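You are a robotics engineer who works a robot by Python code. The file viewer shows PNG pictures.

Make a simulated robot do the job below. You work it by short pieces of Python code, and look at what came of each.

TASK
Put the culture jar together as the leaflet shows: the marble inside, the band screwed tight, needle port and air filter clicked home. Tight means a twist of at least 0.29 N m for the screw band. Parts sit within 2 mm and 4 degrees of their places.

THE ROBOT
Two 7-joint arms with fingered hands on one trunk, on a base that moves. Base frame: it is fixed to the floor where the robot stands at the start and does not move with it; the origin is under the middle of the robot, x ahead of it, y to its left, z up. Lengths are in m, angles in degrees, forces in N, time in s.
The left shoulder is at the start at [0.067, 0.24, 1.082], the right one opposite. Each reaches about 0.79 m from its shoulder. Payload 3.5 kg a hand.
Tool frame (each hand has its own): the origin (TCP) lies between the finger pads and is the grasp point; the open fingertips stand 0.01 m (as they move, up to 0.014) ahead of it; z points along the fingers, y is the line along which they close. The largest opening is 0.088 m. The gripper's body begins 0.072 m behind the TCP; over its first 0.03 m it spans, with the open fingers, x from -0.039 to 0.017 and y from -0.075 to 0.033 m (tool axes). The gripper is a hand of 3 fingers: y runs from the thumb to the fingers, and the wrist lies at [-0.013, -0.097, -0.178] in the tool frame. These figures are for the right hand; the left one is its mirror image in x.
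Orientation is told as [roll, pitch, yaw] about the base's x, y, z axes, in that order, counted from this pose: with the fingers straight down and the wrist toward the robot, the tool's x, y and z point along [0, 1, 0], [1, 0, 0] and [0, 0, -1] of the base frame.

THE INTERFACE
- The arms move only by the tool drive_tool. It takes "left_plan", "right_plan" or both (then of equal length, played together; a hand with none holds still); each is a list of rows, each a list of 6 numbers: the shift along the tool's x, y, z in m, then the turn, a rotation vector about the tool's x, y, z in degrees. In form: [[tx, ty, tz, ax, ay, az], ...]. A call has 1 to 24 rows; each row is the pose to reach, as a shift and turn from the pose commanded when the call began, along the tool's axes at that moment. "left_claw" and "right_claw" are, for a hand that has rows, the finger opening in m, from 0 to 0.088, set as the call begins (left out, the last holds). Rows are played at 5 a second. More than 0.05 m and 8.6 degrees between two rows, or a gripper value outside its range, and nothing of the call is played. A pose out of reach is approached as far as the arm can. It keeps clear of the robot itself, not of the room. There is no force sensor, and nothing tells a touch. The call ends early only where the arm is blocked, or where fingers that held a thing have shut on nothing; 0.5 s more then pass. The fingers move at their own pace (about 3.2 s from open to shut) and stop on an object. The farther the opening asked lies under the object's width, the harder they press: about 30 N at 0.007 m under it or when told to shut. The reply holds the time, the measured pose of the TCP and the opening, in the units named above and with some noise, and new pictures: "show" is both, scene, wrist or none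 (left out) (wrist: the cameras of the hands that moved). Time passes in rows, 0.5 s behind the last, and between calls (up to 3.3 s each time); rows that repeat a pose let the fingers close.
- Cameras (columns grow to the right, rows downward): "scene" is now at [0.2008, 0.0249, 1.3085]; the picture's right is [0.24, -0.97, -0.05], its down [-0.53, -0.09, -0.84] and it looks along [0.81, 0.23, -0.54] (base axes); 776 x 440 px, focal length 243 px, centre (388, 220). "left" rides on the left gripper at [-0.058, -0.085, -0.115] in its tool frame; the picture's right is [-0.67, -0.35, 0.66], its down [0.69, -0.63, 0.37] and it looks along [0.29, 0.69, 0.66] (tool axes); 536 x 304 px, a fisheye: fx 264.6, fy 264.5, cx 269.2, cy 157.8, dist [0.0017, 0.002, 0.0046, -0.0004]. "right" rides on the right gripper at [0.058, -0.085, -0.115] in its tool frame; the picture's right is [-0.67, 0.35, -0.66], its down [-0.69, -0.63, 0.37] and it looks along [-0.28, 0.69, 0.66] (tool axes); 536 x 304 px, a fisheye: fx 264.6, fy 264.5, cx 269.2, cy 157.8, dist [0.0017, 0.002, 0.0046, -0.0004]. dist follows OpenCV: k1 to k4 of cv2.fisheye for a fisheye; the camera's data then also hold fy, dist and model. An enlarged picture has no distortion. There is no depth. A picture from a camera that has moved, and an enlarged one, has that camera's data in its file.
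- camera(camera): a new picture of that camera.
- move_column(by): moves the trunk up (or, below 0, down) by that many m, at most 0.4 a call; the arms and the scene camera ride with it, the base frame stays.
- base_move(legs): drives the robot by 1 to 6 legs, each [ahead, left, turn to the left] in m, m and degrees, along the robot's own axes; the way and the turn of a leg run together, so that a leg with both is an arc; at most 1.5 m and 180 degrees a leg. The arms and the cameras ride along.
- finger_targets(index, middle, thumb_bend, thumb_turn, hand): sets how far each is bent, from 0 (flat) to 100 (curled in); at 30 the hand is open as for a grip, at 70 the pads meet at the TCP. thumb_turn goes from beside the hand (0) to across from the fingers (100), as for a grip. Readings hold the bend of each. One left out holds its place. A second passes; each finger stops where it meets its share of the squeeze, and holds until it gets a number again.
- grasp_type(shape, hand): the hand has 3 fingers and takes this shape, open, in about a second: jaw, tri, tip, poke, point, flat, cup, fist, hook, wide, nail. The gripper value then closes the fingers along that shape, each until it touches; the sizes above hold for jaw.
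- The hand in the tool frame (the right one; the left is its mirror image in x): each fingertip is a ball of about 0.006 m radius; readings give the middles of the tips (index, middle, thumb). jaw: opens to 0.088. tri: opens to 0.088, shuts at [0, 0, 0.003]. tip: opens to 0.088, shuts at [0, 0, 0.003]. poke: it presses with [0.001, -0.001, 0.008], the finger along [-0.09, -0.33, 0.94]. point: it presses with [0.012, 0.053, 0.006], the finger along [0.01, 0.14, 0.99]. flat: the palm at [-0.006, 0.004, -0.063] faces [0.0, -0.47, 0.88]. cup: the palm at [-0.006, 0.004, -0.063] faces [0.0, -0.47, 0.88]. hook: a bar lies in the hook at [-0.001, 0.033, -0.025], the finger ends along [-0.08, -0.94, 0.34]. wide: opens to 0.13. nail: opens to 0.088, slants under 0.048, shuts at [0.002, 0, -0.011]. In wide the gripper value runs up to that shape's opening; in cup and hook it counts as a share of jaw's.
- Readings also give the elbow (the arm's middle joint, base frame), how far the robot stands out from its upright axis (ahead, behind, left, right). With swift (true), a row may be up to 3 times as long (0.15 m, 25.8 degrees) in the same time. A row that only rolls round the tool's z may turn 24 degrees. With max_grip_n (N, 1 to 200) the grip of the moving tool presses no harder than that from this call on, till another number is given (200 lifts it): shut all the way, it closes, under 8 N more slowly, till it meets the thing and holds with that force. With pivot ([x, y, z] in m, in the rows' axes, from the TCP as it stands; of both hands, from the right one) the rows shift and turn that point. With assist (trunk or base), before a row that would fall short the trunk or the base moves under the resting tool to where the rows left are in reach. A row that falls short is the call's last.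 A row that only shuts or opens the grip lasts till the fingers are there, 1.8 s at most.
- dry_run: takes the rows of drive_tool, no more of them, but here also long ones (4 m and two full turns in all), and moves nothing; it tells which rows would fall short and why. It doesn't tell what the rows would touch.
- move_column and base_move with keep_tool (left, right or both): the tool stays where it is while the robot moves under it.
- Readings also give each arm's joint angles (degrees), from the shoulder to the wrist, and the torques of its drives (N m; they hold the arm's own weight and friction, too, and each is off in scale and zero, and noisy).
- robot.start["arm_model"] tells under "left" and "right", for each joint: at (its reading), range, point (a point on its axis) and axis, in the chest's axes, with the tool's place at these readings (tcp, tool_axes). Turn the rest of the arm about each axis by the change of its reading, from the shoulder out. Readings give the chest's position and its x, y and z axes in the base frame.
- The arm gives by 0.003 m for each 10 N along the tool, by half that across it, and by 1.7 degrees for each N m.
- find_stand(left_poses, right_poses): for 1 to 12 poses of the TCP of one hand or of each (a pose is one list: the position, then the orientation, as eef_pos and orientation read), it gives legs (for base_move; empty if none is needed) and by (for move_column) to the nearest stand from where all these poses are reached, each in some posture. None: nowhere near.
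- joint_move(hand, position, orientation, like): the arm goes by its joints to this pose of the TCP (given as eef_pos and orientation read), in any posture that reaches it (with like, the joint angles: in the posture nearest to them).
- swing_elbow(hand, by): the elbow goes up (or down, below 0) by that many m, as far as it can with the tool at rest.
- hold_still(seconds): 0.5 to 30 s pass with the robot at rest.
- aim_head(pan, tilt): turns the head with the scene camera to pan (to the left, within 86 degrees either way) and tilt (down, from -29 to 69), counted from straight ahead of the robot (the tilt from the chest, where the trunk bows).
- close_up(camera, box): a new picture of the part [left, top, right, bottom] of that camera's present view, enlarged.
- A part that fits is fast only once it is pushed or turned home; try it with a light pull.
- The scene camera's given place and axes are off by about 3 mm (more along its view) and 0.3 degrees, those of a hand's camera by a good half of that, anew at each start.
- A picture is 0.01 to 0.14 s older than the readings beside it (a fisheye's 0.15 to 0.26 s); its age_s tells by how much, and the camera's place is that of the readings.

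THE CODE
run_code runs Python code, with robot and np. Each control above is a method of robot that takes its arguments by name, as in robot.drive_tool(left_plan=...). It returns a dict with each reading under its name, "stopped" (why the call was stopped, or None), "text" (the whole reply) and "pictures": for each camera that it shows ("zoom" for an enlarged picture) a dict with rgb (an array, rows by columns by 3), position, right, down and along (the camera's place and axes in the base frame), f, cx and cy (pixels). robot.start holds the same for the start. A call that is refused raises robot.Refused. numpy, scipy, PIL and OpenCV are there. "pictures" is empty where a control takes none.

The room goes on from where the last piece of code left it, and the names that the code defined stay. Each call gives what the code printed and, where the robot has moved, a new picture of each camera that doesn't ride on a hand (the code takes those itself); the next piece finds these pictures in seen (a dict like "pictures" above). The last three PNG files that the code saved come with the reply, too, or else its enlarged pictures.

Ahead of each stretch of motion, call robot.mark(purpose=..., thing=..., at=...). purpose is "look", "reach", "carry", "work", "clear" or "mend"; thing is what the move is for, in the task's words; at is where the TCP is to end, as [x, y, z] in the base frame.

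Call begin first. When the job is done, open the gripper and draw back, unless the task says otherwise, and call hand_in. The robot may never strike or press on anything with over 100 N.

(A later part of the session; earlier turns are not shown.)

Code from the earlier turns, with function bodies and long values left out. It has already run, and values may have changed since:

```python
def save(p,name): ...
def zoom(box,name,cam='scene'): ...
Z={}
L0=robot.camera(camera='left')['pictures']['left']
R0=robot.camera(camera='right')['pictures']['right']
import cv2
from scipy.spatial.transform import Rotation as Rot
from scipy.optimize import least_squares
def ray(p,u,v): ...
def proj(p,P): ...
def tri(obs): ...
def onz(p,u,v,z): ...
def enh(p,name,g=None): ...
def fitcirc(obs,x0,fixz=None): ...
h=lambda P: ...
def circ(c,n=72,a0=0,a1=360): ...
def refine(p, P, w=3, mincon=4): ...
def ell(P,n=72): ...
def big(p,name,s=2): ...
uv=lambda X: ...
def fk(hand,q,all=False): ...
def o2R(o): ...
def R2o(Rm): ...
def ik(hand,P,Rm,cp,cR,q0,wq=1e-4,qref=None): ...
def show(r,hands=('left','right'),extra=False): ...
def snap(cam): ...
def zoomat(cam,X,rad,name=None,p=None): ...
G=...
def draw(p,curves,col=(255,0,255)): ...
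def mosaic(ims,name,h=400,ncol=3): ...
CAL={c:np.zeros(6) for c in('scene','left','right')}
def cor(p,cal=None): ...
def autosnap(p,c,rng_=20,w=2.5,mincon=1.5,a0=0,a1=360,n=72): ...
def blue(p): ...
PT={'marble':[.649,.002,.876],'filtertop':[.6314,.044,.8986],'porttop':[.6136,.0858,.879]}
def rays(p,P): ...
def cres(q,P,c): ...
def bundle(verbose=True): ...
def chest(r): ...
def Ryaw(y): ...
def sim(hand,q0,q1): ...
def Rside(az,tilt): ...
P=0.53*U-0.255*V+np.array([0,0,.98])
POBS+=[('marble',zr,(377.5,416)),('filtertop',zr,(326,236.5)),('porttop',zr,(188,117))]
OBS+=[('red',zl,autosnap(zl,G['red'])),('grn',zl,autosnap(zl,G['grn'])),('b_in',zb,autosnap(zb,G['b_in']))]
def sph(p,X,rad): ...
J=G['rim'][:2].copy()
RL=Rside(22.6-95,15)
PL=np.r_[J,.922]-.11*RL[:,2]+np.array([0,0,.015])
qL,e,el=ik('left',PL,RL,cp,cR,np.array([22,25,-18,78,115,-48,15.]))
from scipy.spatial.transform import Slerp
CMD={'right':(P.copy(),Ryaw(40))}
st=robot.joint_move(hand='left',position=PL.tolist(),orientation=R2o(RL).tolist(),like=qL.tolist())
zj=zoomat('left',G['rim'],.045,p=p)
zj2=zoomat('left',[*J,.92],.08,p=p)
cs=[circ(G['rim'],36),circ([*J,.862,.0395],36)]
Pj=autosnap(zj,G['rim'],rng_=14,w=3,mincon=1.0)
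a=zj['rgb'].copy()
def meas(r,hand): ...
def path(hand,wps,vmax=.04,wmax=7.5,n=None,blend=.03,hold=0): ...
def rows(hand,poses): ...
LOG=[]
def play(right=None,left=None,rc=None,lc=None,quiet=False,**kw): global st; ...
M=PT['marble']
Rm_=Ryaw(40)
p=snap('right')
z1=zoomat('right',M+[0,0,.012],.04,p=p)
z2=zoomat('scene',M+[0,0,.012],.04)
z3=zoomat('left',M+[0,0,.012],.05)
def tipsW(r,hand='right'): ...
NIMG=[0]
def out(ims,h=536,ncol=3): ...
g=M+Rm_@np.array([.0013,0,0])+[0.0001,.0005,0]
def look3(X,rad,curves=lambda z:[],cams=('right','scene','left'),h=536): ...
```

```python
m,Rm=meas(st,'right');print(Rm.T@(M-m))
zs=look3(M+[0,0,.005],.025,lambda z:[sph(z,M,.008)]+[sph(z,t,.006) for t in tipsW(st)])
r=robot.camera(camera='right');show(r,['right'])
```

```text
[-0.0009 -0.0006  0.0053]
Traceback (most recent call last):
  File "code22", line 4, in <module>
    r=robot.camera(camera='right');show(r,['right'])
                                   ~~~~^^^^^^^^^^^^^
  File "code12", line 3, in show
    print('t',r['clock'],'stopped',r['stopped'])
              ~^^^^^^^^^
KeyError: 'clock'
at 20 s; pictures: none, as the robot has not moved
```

View /workdir/runs/start0/o002.png

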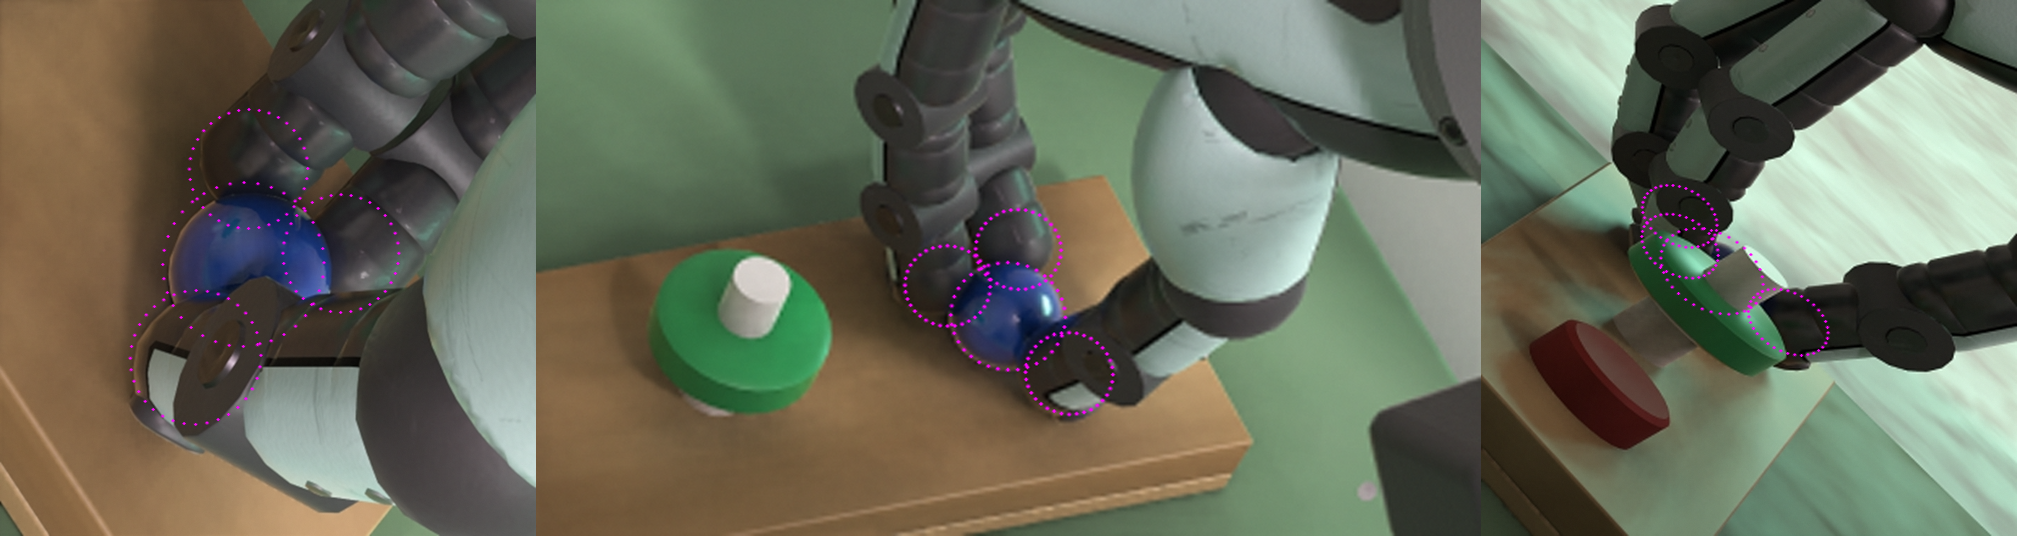

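```python
J=G['rim'][:2].copy();ZR=G['rim'][2]
robot.mark(purpose='carry',thing='marble',at=[float(J[0]),float(J[1]),0.975])
c=CMD['right'][0]
play(right=path('right',[(c+[0,0,.03],Rm_)],n=5))
m,Rm=meas(st,'right');Mh=m+Rm@[-.0009,-.0006,.0053]
zs=look3(Mh,.03,lambda z:[sph(z,Mh,.008)])
pl=path('right',[([c[0]-.005,c[1]+.03,1.0],Ryaw(44)),([*J,1.05],Ryaw(75)),([*J,1.012],Ryaw(75))],vmax=.04,blend=.03)
print(len(pl),robot.dry_run(right_plan=rows('right',pl))['text'])
```

```text
t 21.1 stopped None
right [0.6483, 0.0058, 0.9156] [-0.1, 0.1, 39.8] w 0.0057 bend [67.0, 69.0, 65.0, 100.0]
   q [2.9, 54.1, -7.3, 109.2, 70.5, -69.5, 23.2] tau [5.46, 8.74, 6.37, 2.55, 0.16, 0.27, -0.02] el [0.3552, -0.2475, 1.0824]
   tips [[0.0054, 0.0087, 0.0038], [-0.0102, 0.007, 0.0027], [0.0002, -0.0137, 0.0026]]
   err mm [ 0.915   0.1623 -0.    ] deg [-0.14  0.01 -0.2 ]
15 every row is in reach
right fingertips at the last pose, as now bent (base frame): [[0.59, 0.39, 1.008], [0.604, 0.385, 1.009], [0.589, 0.367, 1.009]]
at 21 s; pictures: scene
```

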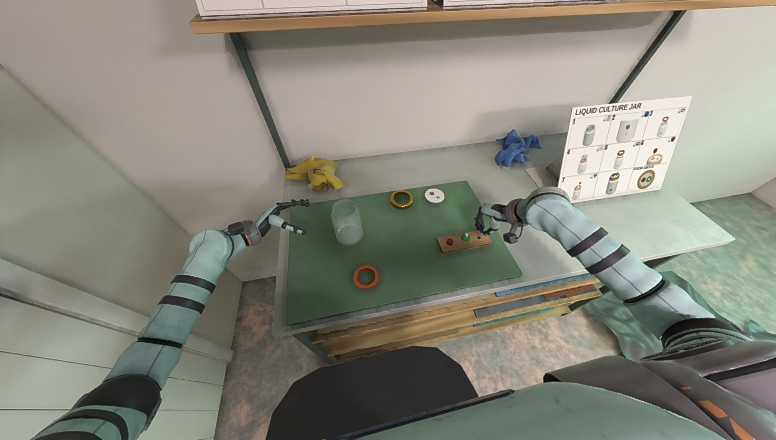

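View /workdir/runs/start0/o003.png

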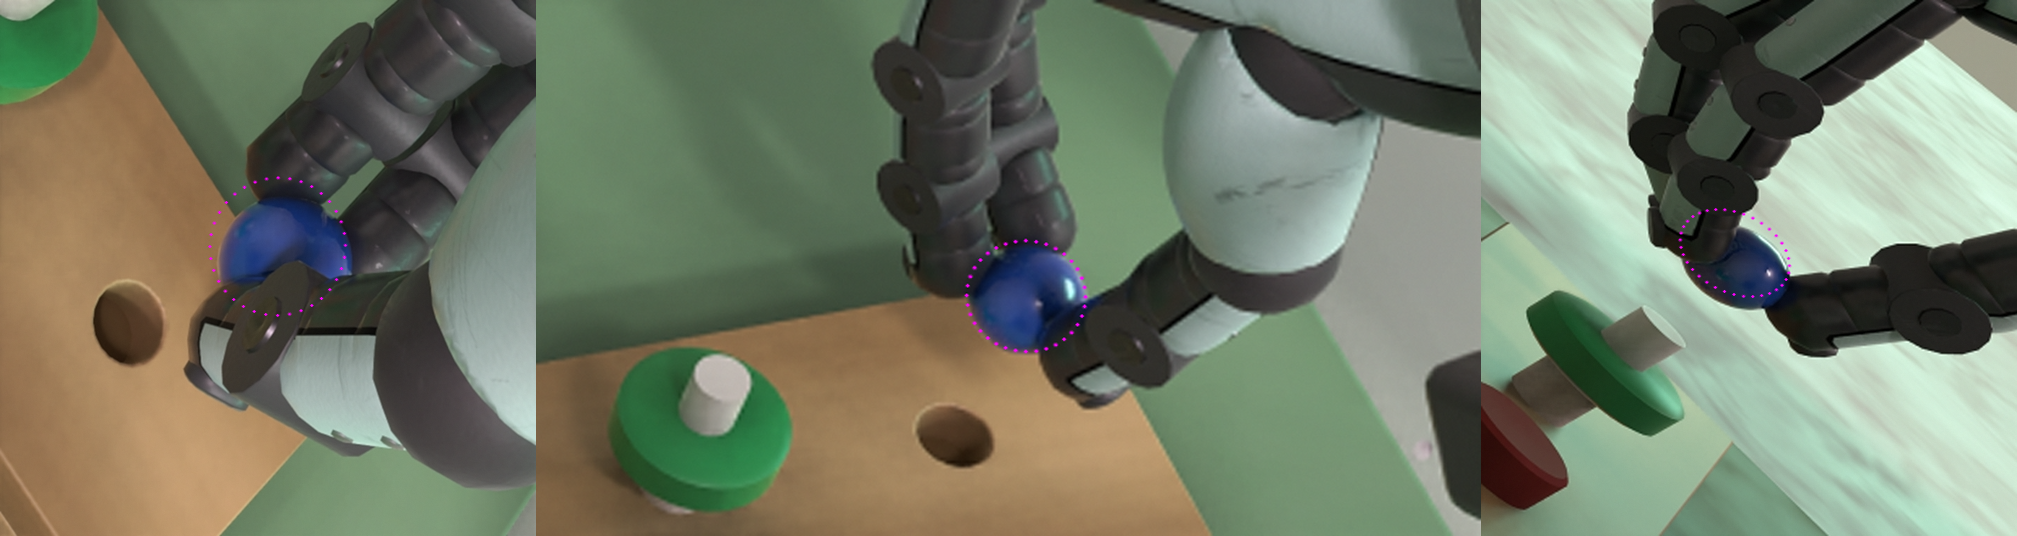

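```python
def inhand():
    p=snap('right');m,Rm=meas(st,'right')
    u=proj(p,m+Rm@[-.001,0,.005])[0];print(u)
    z=robot.close_up(camera='right',box=[215,175,295,245])['pictures']['zoom'];z['cam']='right';return z
a0=inhand()
c=CMD['right'][0]
play(right=path('right',[(c+[0,0,.012],Rm_)],n=2))
a1=inhand()
m,Rm=meas(st,'right');Mh=m+Rm@[-.002,-.001,.007]
zl=zoomat('left',Mh,.03)
out([a0['rgb'],a1['rgb'],draw(cor(zl),[sph(zl,Mh,.008)])])
```

```text
[250.452  207.1633]
t 21.8 stopped None
right [0.6478, 0.0039, 0.9277] [-0.1, 0.1, 39.8] w 0.0057 bend [67.0, 69.0, 65.0, 100.0]
   q [3.2, 55.4, -6.7, 110.5, 71.9, -70.8, 24.7] tau [6.04, 8.92, 6.39, 2.66, 0.15, 0.27, -0.03] el [0.3576, -0.2469, 1.0876]
   tips [[0.0054, 0.0087, 0.0038], [-0.0102, 0.007, 0.0027], [0.0002, -0.0137, 0.0026]]
   err mm [ 0.415  -1.7377  0.1   ] deg [-0.14  0.01 -0.2 ]
[252.4088 211.5908]
at 22 s; pictures: scene, o004.png
```

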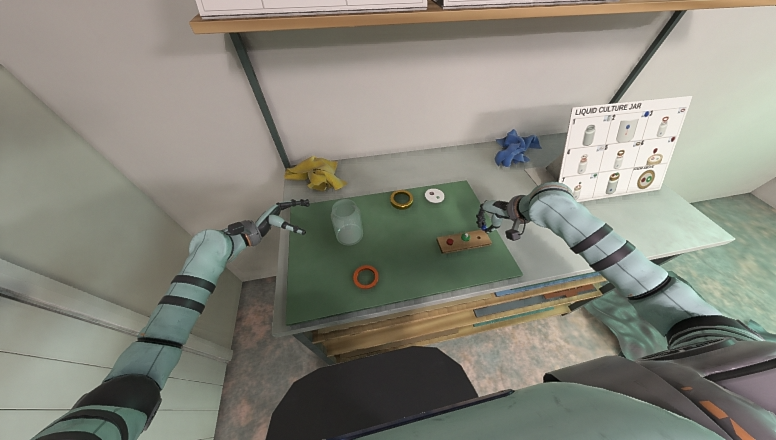

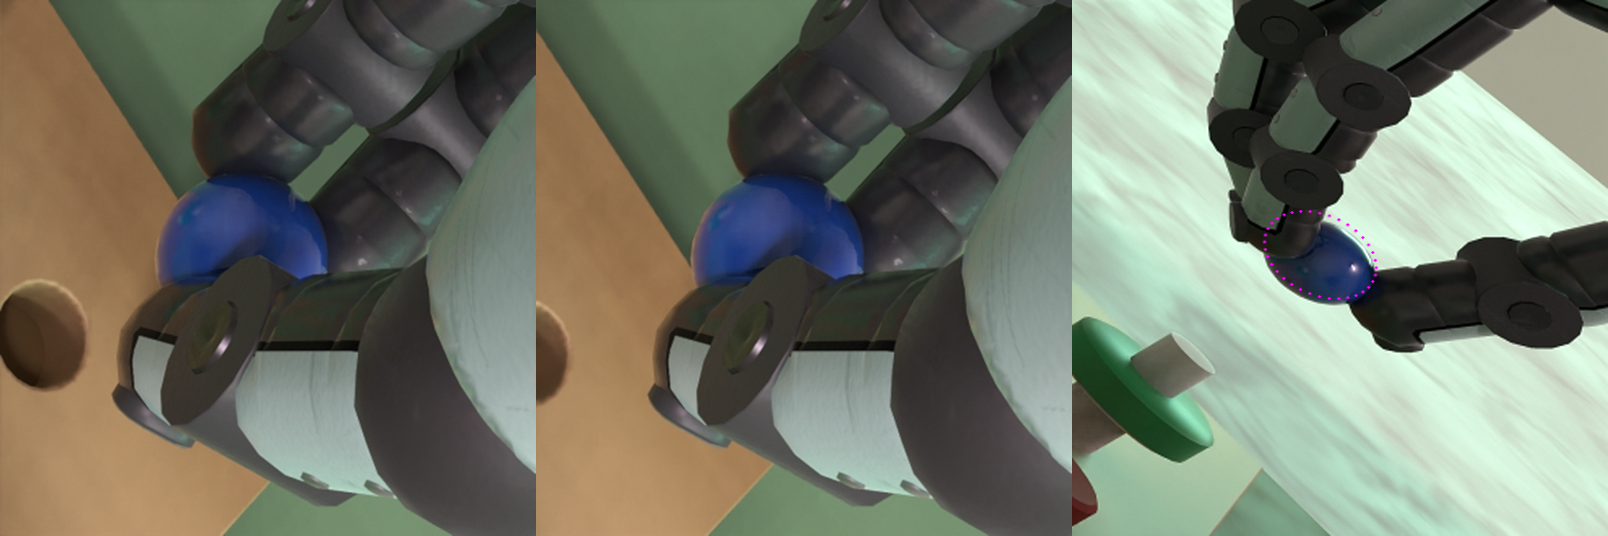

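View /workdir/runs/start0/o004.png

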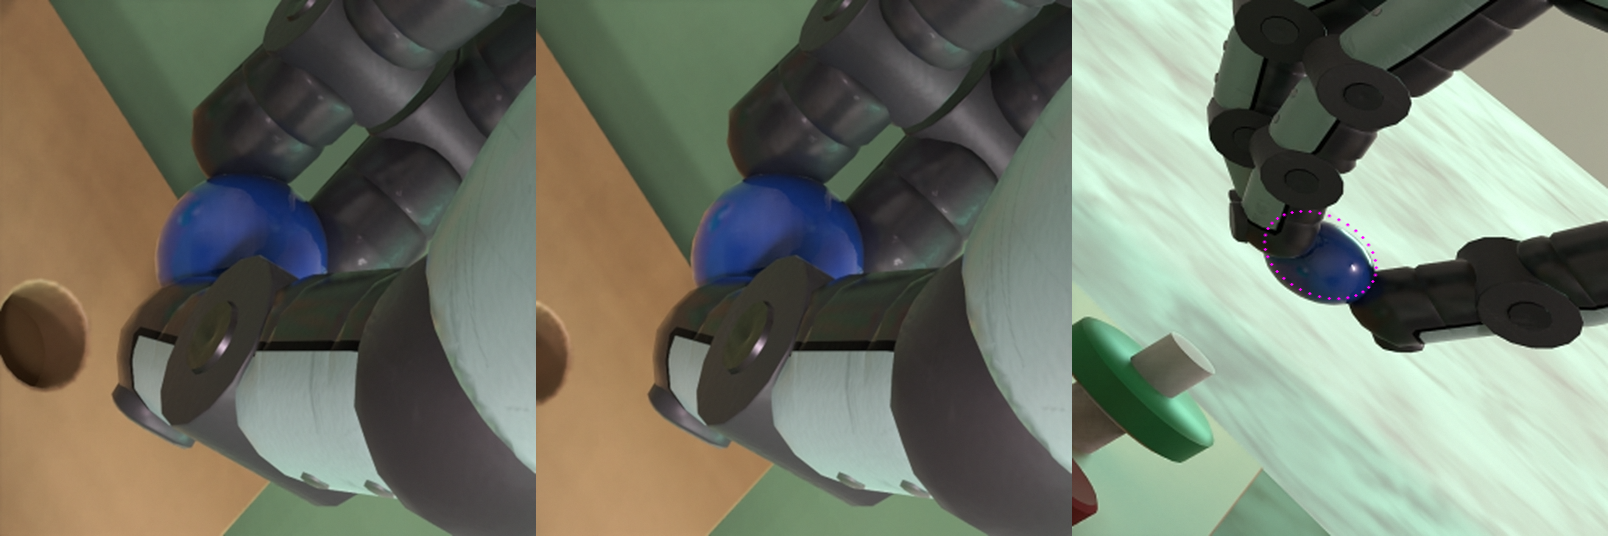

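```python
def campose(p): return np.array(p['position']),np.array([p['right'],p['down'],p['along']]).T
TC={}
for hd,p in(('left',L0),('right',R0)):
    m,Rm=meas(robot.start,hd);o,Mc=campose(p);TC[hd]=(Rm.T@(o-m),Rm.T@Mc);print(TC[hd])
def tcp(p,hd=None):
    hd=hd or p['cam'];o,Mc=campose(p);Rm=Mc@TC[hd][1].T;return o-Rm@TC[hd][0],Rm
c=CMD['right'][0];Rj=Ryaw(75);g=np.r_[J,0]+Rj@[.002,0,0]
pl=path('right',[([c[0]-.005,c[1]+.04,1.0],Ryaw(45)),([g[0],g[1],1.045],Rj),([g[0],g[1],.998],Rj)],vmax=.035,blend=.03)
pl+= [(np.array([g[0],g[1],z]),Rj) for z in(.991,.985,.983)]
print(np.array([p for p,_ in pl])[-9:])
play(right=pl)
zs=look3([*J,.985],.05,lambda z:[circ(G['rim'],24)])
```

```text
(array([-0.0581, -0.0841, -0.1138]), array([[-0.6707,  0.6861,  0.2819],
       [-0.3508, -0.6283,  0.6944],
       [ 0.6534,  0.3669,  0.662 ]]))
(array([ 0.0574, -0.0837, -0.1155]), array([[-0.6705, -0.6857, -0.2834],
       [ 0.3486, -0.6283,  0.6956],
       [-0.6549,  0.3676,  0.6603]]))
[[0.6034 0.2985 1.0339]
 [0.5981 0.3328 1.0385]
 [0.5932 0.365  1.0407]
 [0.5909 0.38   1.0248]
 [0.5907 0.381  1.005 ]
 [0.5907 0.381  0.998 ]
 [0.5907 0.381  0.991 ]
 [0.5907 0.381  0.985 ]
 [0.5907 0.381  0.983 ]]
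t 26.6 stopped None
right [0.5922, 0.3804, 0.9819] [0.2, -0.2, 74.8] w 0.0075 bend [67.0, 69.0, 64.0, 100.0]
   q [51.2, 20.8, -39.7, 86.7, 72.3, -83.6, 25.2] tau [12.63, 2.34, 6.01, 3.57, 0.17, 0.28, 0.03] el [0.4877, 0.0155, 1.0954]
   tips [[0.0063, 0.0086, 0.0036], [-0.0087, 0.0074, 0.0035], [0.0002, -0.0137, 0.0026]]
   err mm [ 1.4753 -0.5802 -1.1   ] deg [ 0.25  0.14 -0.2 ]
at 27 s; pictures: scene
```

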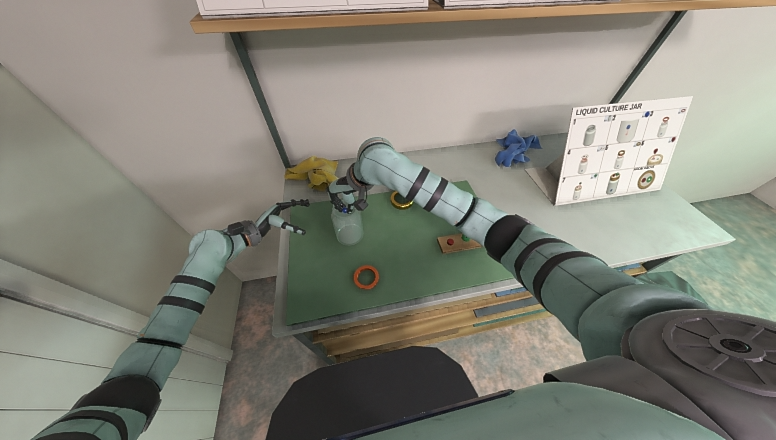

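View /workdir/runs/start0/o005.png

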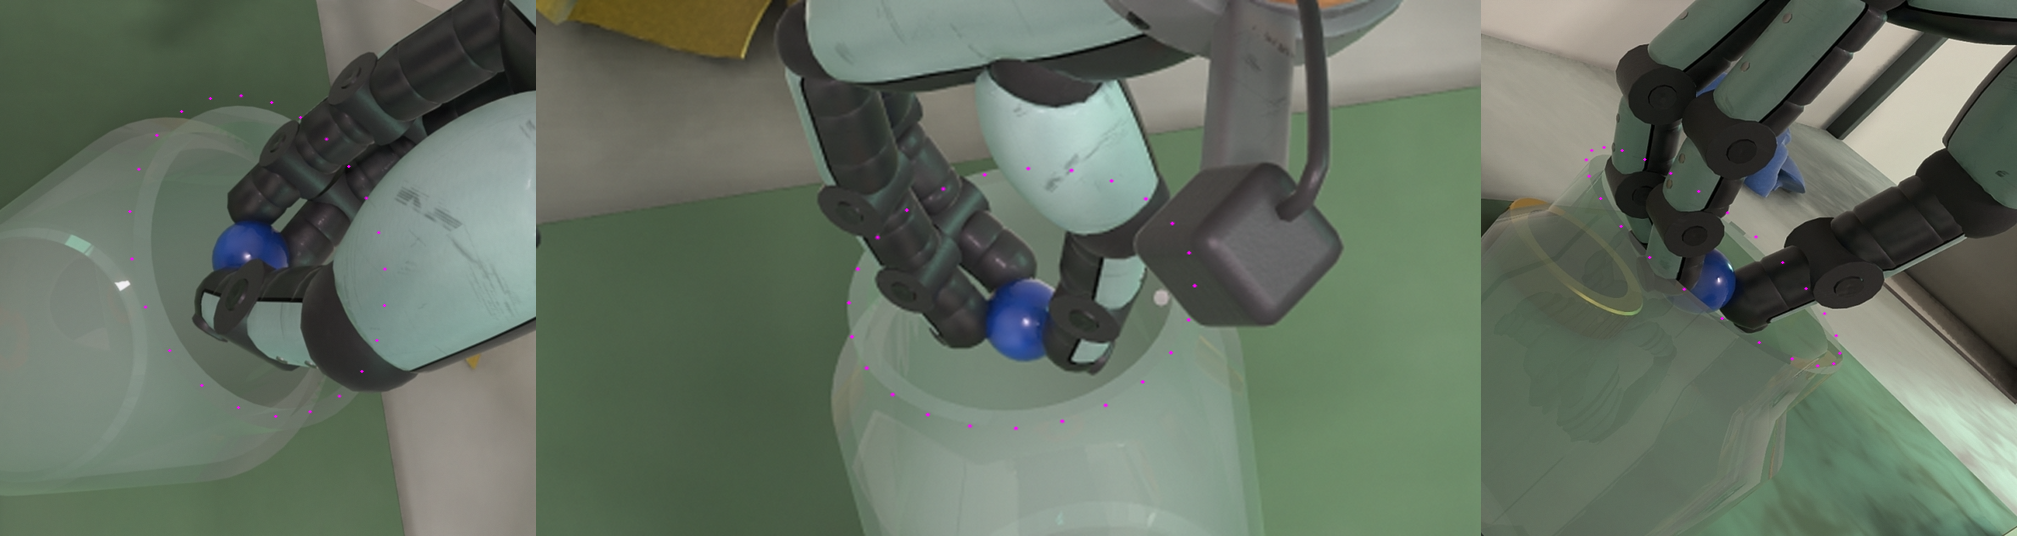

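```python
def out(ims,h=536,ncol=3):
    NIMG[0]+=1
    ims=[a[:,(a.shape[1]-int(a.shape[0]*1.15))//2:][:,:int(a.shape[0]*1.15)] if a.shape[1]==776 else a for a in ims]
    mosaic(ims,f'o{NIMG[0]:03d}.png',h=h,ncol=ncol)
zs=look3([*J,.985],.045,lambda z:[circ(G['rim'],24)])
print(tcp(zs['right'])[0],tcp(zs['left'])[0],st['left_eef_pos'])
```

```text
[0.5915 0.3786 0.9833] [0.5579 0.483  0.9644] [0.5594, 0.4823, 0.9652]
at 27 s; pictures: o006.png
```

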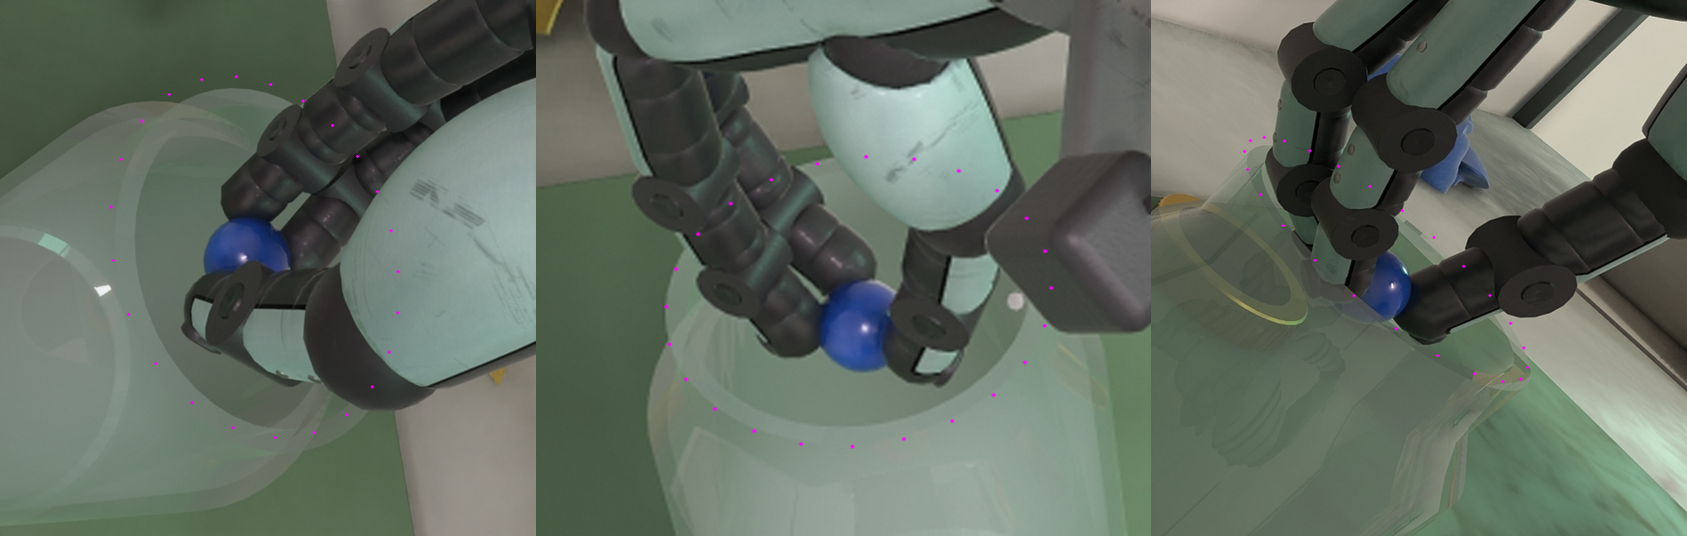

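```python
for cam in('right','left','scene'):
    for i in range(3):
        p=snap(cam);print(cam,p['position'],p['along'],p['right'])
print(robot.camera(camera='right')['text'])
for c,r in LOG: print(r['clock'],r['left_eef_pos'],r['left_orientation'],r['left_joint angles'],r['chest position'],r['chest axes'][2])
print(zj['position'],zj['along'],z3['position'],zl['position'])
for c,r in LOG:
    cp,cR=chest(r);p,T=fk('right',r['right_joint angles']);pl_,T=fk('left',r['left_joint angles'])
    print((cR@p+cp-c['right'][0])*1000,(np.array(r['right_eef_pos'])-c['right'][0])*1000,(cR@pl_+cp-c['left'][0])*1000)
```

```text
right [0.5142 0.3127 1.0987] [ 0.4557  0.5978 -0.6596] [0.7384 0.1599 0.6551]
right [0.5142 0.3127 1.0987] [ 0.4557  0.5978 -0.6596] [0.7384 0.1599 0.6551]
right [0.5142 0.3127 1.0987] [ 0.4557  0.5978 -0.6596] [0.7384 0.1599 0.6551]
left [0.4496 0.5481 1.0506] [ 0.8304 -0.3304 -0.4485] [-0.0883 -0.873   0.4796]
left [0.4496 0.5481 1.0506] [ 0.8304 -0.3304 -0.4485] [-0.0883 -0.873   0.4796]
left [0.4496 0.5481 1.0506] [ 0.8304 -0.3304 -0.4485] [-0.0883 -0.873   0.4796]
scene [0.2056 0.197  1.4651] [ 0.6031  0.106  -0.7906] [ 0.1847 -0.9827  0.0091]
scene [0.2056 0.197  1.4651] [ 0.6031  0.106  -0.7906] [ 0.1847 -0.9827  0.0091]
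scene [0.2056 0.197  1.4651] [ 0.6031  0.106  -0.7906] [ 0.1847 -0.9827  0.0091]
taken
16.5 [0.5599, 0.4827, 0.9654] [-75.0, 0.3, 17.4] [23.5, 27.3, -17.4, 78.0, 115.9, -49.8, 19.1] [0.1034, 0.1698, 1.2613] [0.0371, 0.0149, 0.9992]
17.7 [0.56, 0.4827, 0.9654] [-75.0, 0.3, 17.4] [23.5, 27.3, -17.4, 78.0, 115.9, -49.8, 19.1] [0.1034, 0.1699, 1.2613] [0.0372, 0.0149, 0.9992]
19.7 [0.5598, 0.4828, 0.9654] [-75.0, 0.3, 17.4] [23.5, 27.3, -17.4, 78.0, 115.9, -49.8, 19.0] [0.1032, 0.17, 1.2613] [0.037, 0.015, 0.9992]
21.1 [0.5599, 0.4826, 0.9654] [-75.0, 0.3, 17.4] [23.5, 27.3, -17.4, 78.0, 115.9, -49.8, 19.1] [0.1034, 0.1699, 1.2613] [0.0372, 0.0149, 0.9992]
21.8 [0.5599, 0.4826, 0.9654] [-75.0, 0.3, 17.4] [23.5, 27.3, -17.4, 78.0, 115.9, -49.8, 19.0] [0.1033, 0.1698, 1.2613] [0.0371, 0.0149, 0.9992]
26.6 [0.5594, 0.4823, 0.9652] [-75.0, 0.3, 17.4] [23.3, 27.4, -17.4, 78.3, 115.8, -49.7, 19.2] [0.1028, 0.1716, 1.2616] [0.0376, 0.0163, 0.9992]
[0.4504 0.548  1.0522] [ 0.8312 -0.3279 -0.449 ] [0.4509 0.5473 1.0511] [0.4509 0.5473 1.0511]
[-0.8332 -1.9307  0.2948] [-0.1778 -0.7079  0.2   ] [-1.4345 -1.8648  1.3661]
[-0.4305 -1.7897  0.7337] [ 0.815  -0.5377  0.2   ] [-1.4617 -1.7538  1.311 ]
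[-0.3968 -1.9545  1.3162] [ 0.615  -0.4377  0.5   ] [-1.6243 -1.6857  1.3457]
[-0.3967 -2.45    0.4962] [ 0.915   0.1623 -0.    ] [-1.4617 -1.7538  1.3661]
[-0.5262 -2.6531  0.2599] [ 0.415  -1.7377  0.1   ] [-1.5515 -1.8584  1.3125]
[-1.6695 -1.7107  2.5632] [ 1.4753 -0.5802 -1.1   ] [-3.1859 -0.4907  0.9796]
at 27 s; pictures: none, as the robot has not moved
```

```python
robot.mark(purpose='clear',thing='marble',at=[float(J[0]),float(J[1]),1.02])
play(right=[CMD['right']],rc=0.019)
c=CMD['right'][0]
play(right=path('right',[(c+[0,0,.03],Rj)],n=3))
zs=look3([*J,.92],.09)
```

```text
t 27.9 stopped None
right [0.5921, 0.38, 0.9823] [0.2, -0.2, 74.8] w 0.0177 bend [60.0, 63.0, 62.0, 100.0]
   q [51.2, 20.9, -39.7, 86.7, 72.4, -83.6, 25.2] tau [12.47, 1.69, 5.46, 3.01, 0.09, 0.3, -0.02] el [0.4885, 0.0174, 1.0952]
   tips [[0.0048, 0.0159, 0.0045], [-0.0092, 0.0139, 0.003], [-0.0003, -0.0167, 0.0028]]
   err mm [ 1.3753 -0.9802 -0.7   ] deg [ 0.25  0.14 -0.2 ]
t 28.9 stopped None
right [0.5907, 0.3804, 1.0132] [0.2, -0.2, 74.8] w 0.0174 bend [61.0, 61.0, 62.0, 100.0]
   q [53.9, 22.0, -39.0, 88.7, 75.8, -87.5, 28.7] tau [13.4, 1.72, 6.19, 2.74, 0.14, 0.23, -0.04] el [0.4969, 0.0197, 1.1085]
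   tips [[0.0055, 0.0153, 0.0042], [-0.0089, 0.0157, 0.0036], [0.0009, -0.0158, 0.0031]]
   err mm [-0.0247 -0.5802  0.2   ] deg [ 0.25  0.14 -0.2 ]
at 29 s; pictures: scene, o007.png
```

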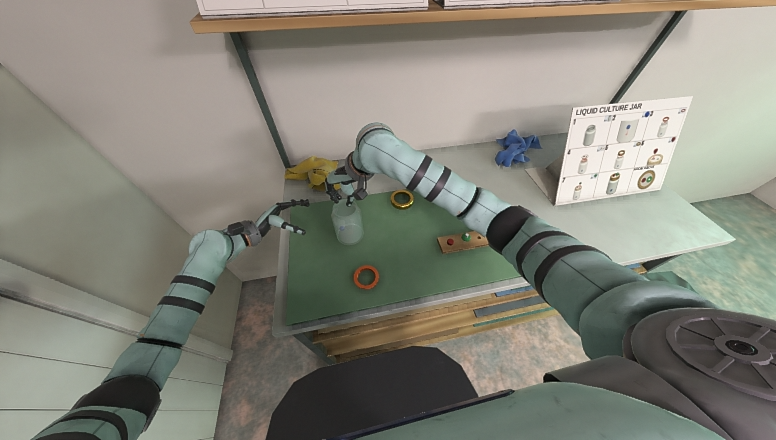

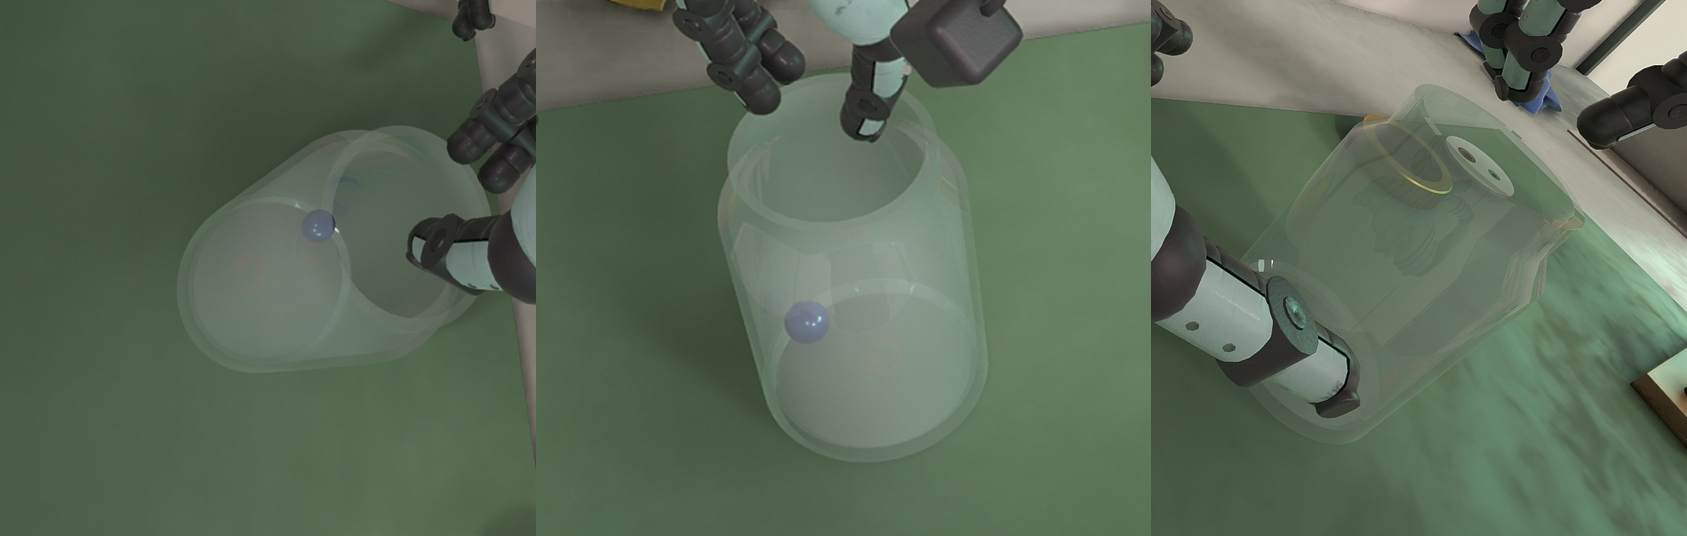

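```python
PN={}
def pkey(p): return (p['cam'],)+tuple(np.round(p['position'],4))+tuple(np.round(p['along'],4))
def cor(p,cal=None,pn=None):
    x=(CAL if cal is None else cal)[p['cam']]+(PN if pn is None else pn).get(pkey(p),0)
    M_=np.array([p['right'],p['down'],p['along']]).T
    M2=M_@Rot.from_rotvec(x[3:]).as_matrix()
    q=dict(p);q['position']=np.array(p['position'])+M_@x[:3];q['right'],q['down'],q['along']=M2.T
    return q
from scipy.sparse import lil_matrix
def bundle(verbose=False,only=None):
    ks=sorted({o[0] for o in OBS});ps=sorted({o[0] for o in POBS});cams=list(CAL);pk=sorted({pkey(o[1]) for o in OBS+POBS})
    idx={};n=0
    for nm,keys,d in(('c',cams,6),('g',ks,4),('p',ps,3),('n',pk,6)):
        for k in keys: idx[nm,k]=np.arange(n,n+d);n+=d
    x=np.zeros(n)
    for (nm,k),i in idx.items(): x[i]={'c':CAL,'g':G,'p':PT,'n':PN}[nm].get(k,0)
    def blk(kind,p,D,y):
        q=cor(p,{p['cam']:y[:6]},{})
        if kind=='g':
            e=cres(q,D,y[6:]);return e,np.sqrt(6/len(e))/(.00008+.0002*np.linalg.norm(y[6:9]-p['position']))
        o,d=rays(q,np.array(D));return np.cross(y[6:]-o,d[0]),1/(.00015+.0004*np.linalg.norm(y[6:]-o))
    for it in range(4):
        H=np.zeros((n,n));b=np.zeros(n);rep=[]
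        for kind,LL in(('g',OBS),('p',POBS)):
            for k,p,D in LL:
                ic,inn,ig=idx['c',p['cam']],idx['n',pkey(p)],idx[kind,k]
                y=np.r_[x[ic]+x[inn],x[ig]];e,w=blk(kind,p,D,y)
                Jm=np.array([(blk(kind,p,D,y+1e-6*np.eye(len(y))[j])[0]-e)/1e-6 for j in range(len(y))]).T
                ww=w/np.sqrt(np.maximum(1,np.abs(e)/(.0002 if it>1 else 1)))
                Jf=np.c_[Jm[:,:6],Jm]*ww[:,None];ii=np.r_[ic,inn,ig]
                H[np.ix_(ii,ii)]+=Jf.T@Jf;b[ii]+=Jf.T@(e*ww);rep.append(f"{k} {p['cam'][0]} {len(e)} {1000*np.sqrt(np.mean(e**2)):.2f}")
        for (nm,k),i in idx.items():
            if nm=='c': sg=(1 if k=='scene' else .6)*np.array([.002,.002,.003,.004,.004,.004])
            elif nm=='n': sg=np.array([.0007]*3+[.002]*3)*(0.5 if k[0]=='scene' else 1)
            else: continue
            H[i,i]+=1/sg**2;b[i]+=x[i]/sg**2
        x-=np.linalg.solve(H+1e-3*np.eye(n),b)
    sd=np.sqrt(np.diag(np.linalg.inv(H+1e-3*np.eye(n))))
    print(' | '.join(rep if verbose else rep[len(OBS)-8:len(OBS)]))
    for (nm,k),i in idx.items():
        {'c':CAL,'g':G,'p':PT,'n':PN}[nm][k]=x[i].copy()
        if nm=='c' or(nm=='n' and verbose): print(k if nm=='c' else k[:2],(x[i][:3]*1000).round(2),np.degrees(x[i][3:]).round(2))
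        elif nm!='n' and (only is None or k in only): print(k,x[i],(sd[i]*1000).round(2))
def dots(p,P,col=(255,255,0)):
    a=p['rgb'].copy() if isinstance(p,dict) else p
    for u,v in P: cv2.circle(a,(int(round(u)),int(round(v))),1,col,-1)
    return a
def notdark(p,P,thr=70,k=7):
    g_=cv2.erode(p['rgb'].max(2),np.ones((k,k),np.uint8));return np.array([q for q in P if g_[int(q[1]),int(q[0])]>thr])
ims=[]
for cam,(a0,a1) in(('right',(100,290)),('scene',(110,300)),('left',(0,360))):
    z=zoomat(cam,G['rim'],.042);Pj=autosnap(z,G['rim'],rng_=14,w=3,mincon=.8,a0=a0,a1=a1)
    ims.append(dots(draw(cor(z),[circ(G['rim'],24)]),Pj));Z['rim3'+cam]=(z,Pj)
out(ims)
bundle(True)
```

```text
g_in s 50 0.06 | g_in l 53 0.05 | g_in r 49 0.05 | b_in s 63 0.06 | b_in l 53 0.06 | b_in r 51 0.05 | red s 72 0.04 | red l 69 0.05 | red r 71 0.08 | grn s 72 0.04 | grn l 72 0.04 | grn r 72 0.07 | rim s 66 0.12 | rim l 42 0.09 | rim r 62 0.10 | g_in s 62 0.05 | red s 72 0.05 | grn s 72 0.05 | b_in s 72 0.09 | rim s 61 0.08 | g_in l 61 0.04 | red l 72 0.04 | grn l 72 0.04 | b_in l 72 0.05 | rim l 62 0.07 | g_in r 70 0.07 | b_in r 72 0.10 | rim r 64 0.07 | red r 72 0.03 | grn r 72 0.03 | b_in r 72 0.04 | rim l 68 0.20 | marble s 3 0.07 | marble l 3 0.04 | marble r 3 0.11 | filtertop s 3 0.11 | filtertop l 3 0.08 | filtertop r 3 0.08 | porttop s 3 0.08 | porttop l 3 0.38 | porttop r 3 0.12 | marble r 3 0.04 | filtertop r 3 0.05 | porttop r 3 0.05
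scene [-0.35 -0.36  1.36] [ 0.27 -0.02 -0.04]
left [-0.39 -0.12  0.04] [ 0.   -0.04 -0.07]
right [ 0.06  0.68 -1.34] [ 0.14 -0.03 -0.01]
b_in [0.7571 0.2486 0.8795 0.0279] [1.19 0.83 0.99 0.06]
g_in [0.4673 0.299  0.8708 0.0244] [0.98 0.73 0.91 0.05]
grn [0.791  0.1305 0.8702 0.0057] [1.24 0.9  1.04 0.05]
red [0.8052 0.1523 0.8702 0.0085] [1.26 0.9  1.05 0.05]
rim [0.5932 0.3802 0.9838 0.0325] [1.   0.72 0.8  0.06]
filtertop [0.6298 0.0456 0.9026] [1.07 0.85 1.01]
marble [0.6474 0.0039 0.8807] [1.16 0.9  1.16]
porttop [0.6118 0.0871 0.8838] [1.04 0.83 1.01]
('left', np.float64(0.193)) [ 0.   -0.23  0.21] [ 0.01 -0.   -0.05]
('left', np.float64(0.2222)) [-0.15 -0.18 -0.25] [ 0.01 -0.02 -0.04]
('left', np.float64(0.4504)) [0.01 0.36 0.05] [-0.02 -0.    0.03]
('right', np.float64(0.3208)) [-0.07  0.24 -0.99] [ 0.02 -0.03  0.  ]
('right', np.float64(0.386)) [ 0.11 -0.17  0.48] [ 0.07  0.06 -0.  ]
('right', np.float64(0.484)) [-0.02  0.16  0.31] [ 0.01 -0.04 -0.01]
('scene', np.float64(0.2008)) [-0.09  0.02 -0.02] [0.01 0.01 0.01]
('scene', np.float64(0.2033)) [ 0.08 -0.03  0.04] [ 0.01 -0.01 -0.01]
at 29 s; pictures: o008.png
```

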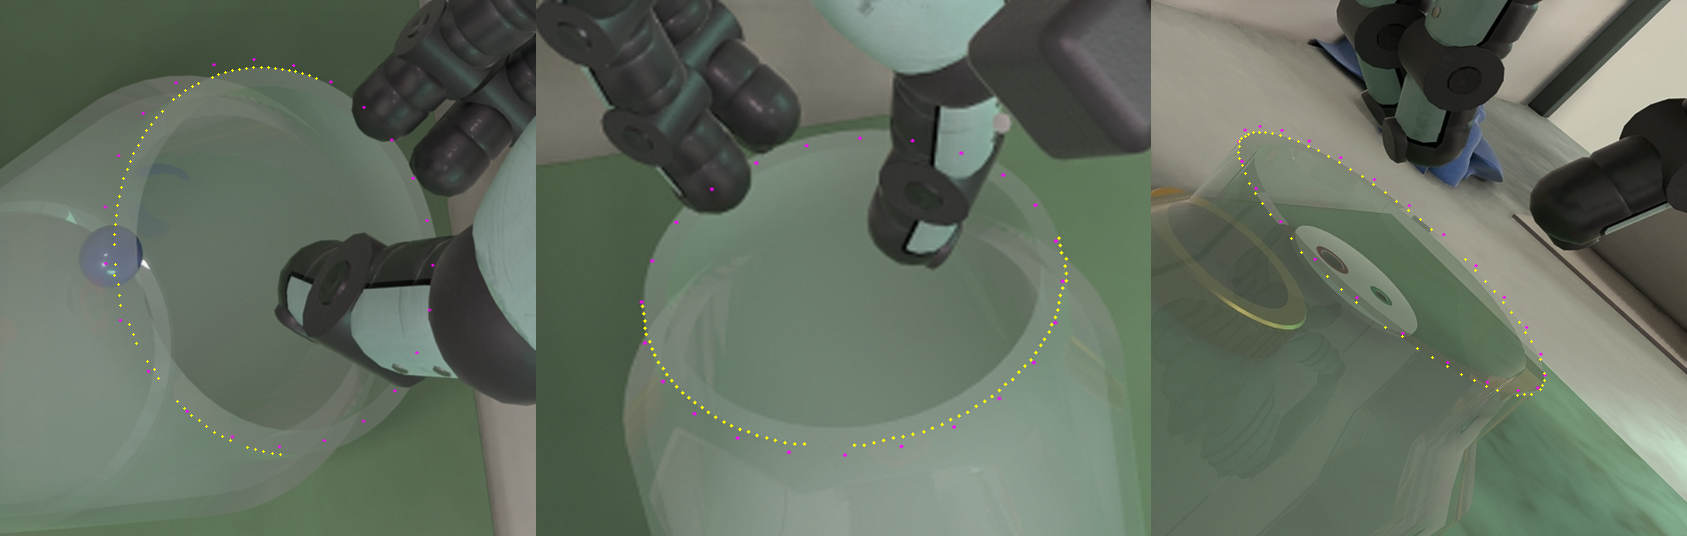

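```python
for cam in('right','scene','left'): OBS.append(('rim',*Z['rim3'+cam]))
bundle(only=['rim','g_in'])
GK=G['g_in'].copy();g=GK[:3]+Rj@[.001,0,0]
robot.mark(purpose='reach',thing='gasket',at=[float(g[0]),float(g[1]),0.872])
pl=path('right',[([.50,.32,1.018],Rj),([g[0],g[1],.96],Rj),([g[0],g[1],.893],Rj)],vmax=.035,blend=.03)
play(right=pl,rc=.082,show='wrist')
p=st['pictures']['right'];p['cam']='right';m,Rm=meas(st,'right');o,Mc=campose(p);print(Rm.T@(o-m),Rm.T@Mc)
print(snap('right')['position'],o)
```

```text
rim r 64 0.07 | red r 72 0.03 | grn r 72 0.03 | b_in r 72 0.03 | rim l 68 0.20 | rim r 62 0.07 | rim s 68 0.10 | rim l 63 0.08
scene [-0.3  -0.4   1.64] [ 0.27 -0.01 -0.03]
left [-0.49 -0.51  0.21] [ 0.04 -0.03 -0.06]
right [ 0.13  0.6  -1.09] [ 0.13 -0.01  0.  ]
g_in [0.4679 0.2988 0.8708 0.0244] [0.77 0.6  0.8  0.05]
rim [0.5938 0.38   0.9838 0.0325] [0.79 0.6  0.68 0.06]
t 31.3 stopped None
right [0.4662, 0.2987, 0.8933] [0.2, -0.2, 74.8] w 0.0817 bend [32.0, 33.0, 33.0, 98.0]
   q [27.2, 28.6, -48.4, 113.9, 54.4, -80.4, 34.9] tau [7.69, 1.22, 5.15, 3.94, 0.06, 0.27, 0.0] el [0.4151, -0.0801, 1.0209]
   tips [[0.0051, 0.0478, 0.0034], [-0.0084, 0.0468, 0.0041], [0.0, -0.0478, 0.0022]]
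   err mm [-0.6851 -0.3947  0.3   ] deg [ 0.25  0.14 -0.2 ]
[ 0.0576 -0.086  -0.1159] [[-0.6697 -0.6865 -0.2831]
 [ 0.3515 -0.6289  0.6935]
 [-0.6542  0.3648  0.6624]]
[0.3883 0.2303 1.0091] [0.3883 0.2303 1.0091]
at 31 s; pictures: scene
```

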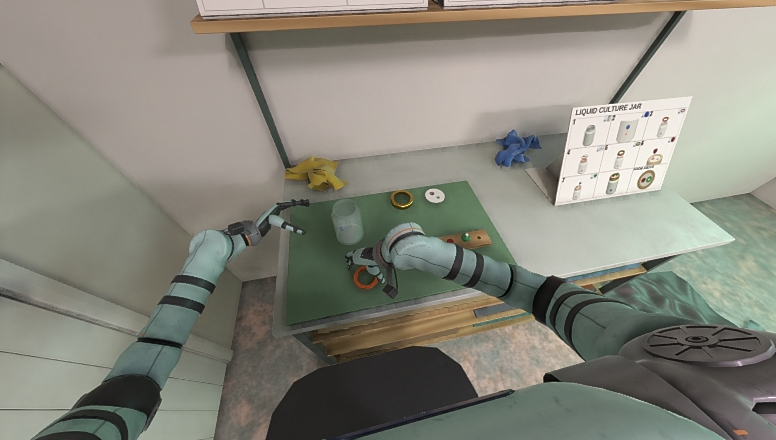

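```python
zs=look3(GK[:3]+[0,0,.008],.06,lambda z:[circ(GK,24),circ([*GK[:3],.0325],24)]+[sph(z,t,.0055) for t in tipsW(st)],cams=('right','scene'))
print(zs['right']['position'])
```

```text
[0.3883 0.2303 1.0091]
at 31 s; pictures: o009.png
```

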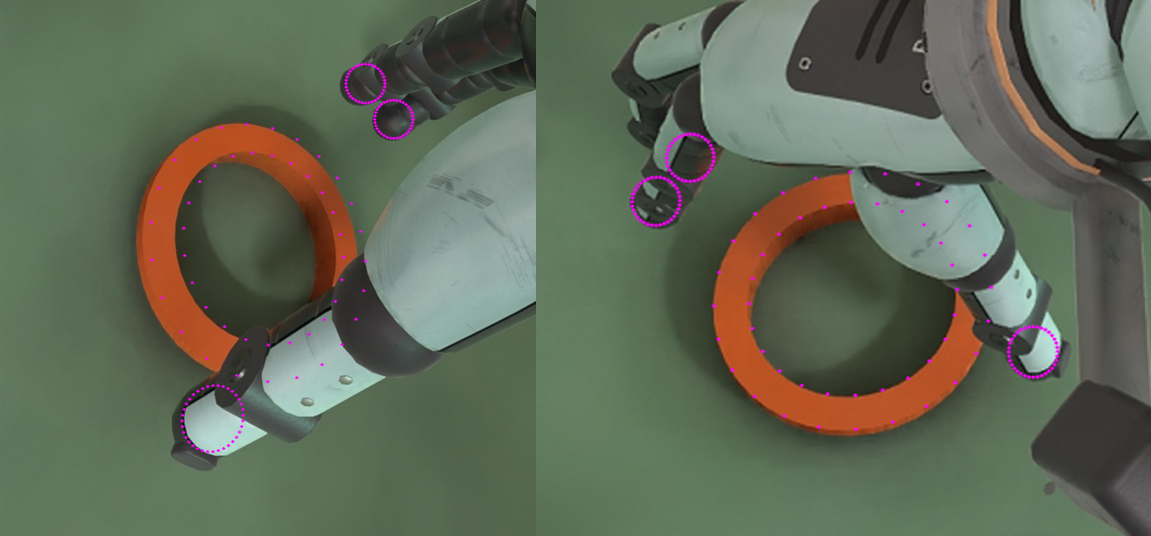

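```python
TC['right']=(np.array([.0578,-.085,-.1153]),Rot.from_matrix([TC['right'][1],Rm.T@Mc]).mean().as_matrix())
TC['left']=(np.array([-.0578,-.085,-.115]),Rot.from_matrix(TC['left'][1]).as_matrix())
def rig(p,pose=None):
    hd=p['cam'];P0,R0_=pose or CMD[hd];q=dict(p);q['position']=P0+R0_@TC[hd][0];q['right'],q['down'],q['along']=(R0_@TC[hd][1]).T
    return q
def fitpose(obs,c0,tilt=False,fixz=False):
    # obs: (picture corrected, px, radius, dz[,dx,dy]); returns centre, tilt (deg about x,y)
    c0=np.array(c0[:3],float)
    def res(x):
        Rt=Rot.from_rotvec([x[3],x[4],0]).as_matrix();o=[]
        for q,P,rad,dz,*dxy in obs:
            q2=dict(q);q2['position']=Rt.T@(q['position']-x[:3])
            for k in('right','down','along'): q2[k]=Rt.T@q[k]
            o.append(cres(q2,P,np.array([*(dxy or (0,0)),dz,rad]))*1000)
        o.append(x[3:]*(1 if tilt else 1e5));o.append([(x[2]-c0[2])*(1e6 if fixz else 1)])
        return np.concatenate(o)
    s=least_squares(res,np.r_[c0,0,0],loss='soft_l1',f_scale=.08,x_scale=1e-3)
    return s.x[:3],np.degrees(s.x[3:]).round(2),round(float(np.median(np.abs(res(s.x)))),3)
def colmask(p,P,fn,k=7):
    m_=cv2.erode(fn(p['rgb'].astype(int)).astype(np.uint8),np.ones((k,k),np.uint8));return np.array([q for q in P if m_[int(q[1]),int(q[0])]])
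def near(p,P,fn,k=7):
    m_=cv2.dilate(fn(p['rgb'].astype(int)).astype(np.uint8),np.ones((k,k),np.uint8));return np.array([q for q in P if m_[int(q[1]),int(q[0])]])
orange=lambda a:(a[...,0]-a[...,1]>40)
z=rig(zoomat('right',GK,.04))
Pi=near(z,autosnap(z,GK,a0=-10,a1=215),orange);c,_,e=fitpose([(cor(z),Pi,.0244,0)],GK)
Po=near(z,refine(z,proj(cor(z),circ([*c,.0325],72,0,215)),3,1.5),orange)
for tl in(0,1): print(fitpose([(cor(z),Pi,.0244,0),(cor(z),Po,.0325,0)],GK,tl))
print(c,GK)
out([dots(draw(cor(z),[circ([c[0],c[1],c[2]-.003,.0325],36),circ([c[0],c[1],c[2]-.009,.0244],36)]),np.r_[Pi,Po])],h=900)
```

```text
(array([0.4675, 0.3007, 0.8681]), array([-0., -0.]), 0.045)
(array([0.4677, 0.3011, 0.8677]), array([-0.23, -0.4 ]), 0.034)
[0.4673 0.3005 0.8685] [0.4679 0.2988 0.8708 0.0244]
at 31 s; pictures: o010.png
```

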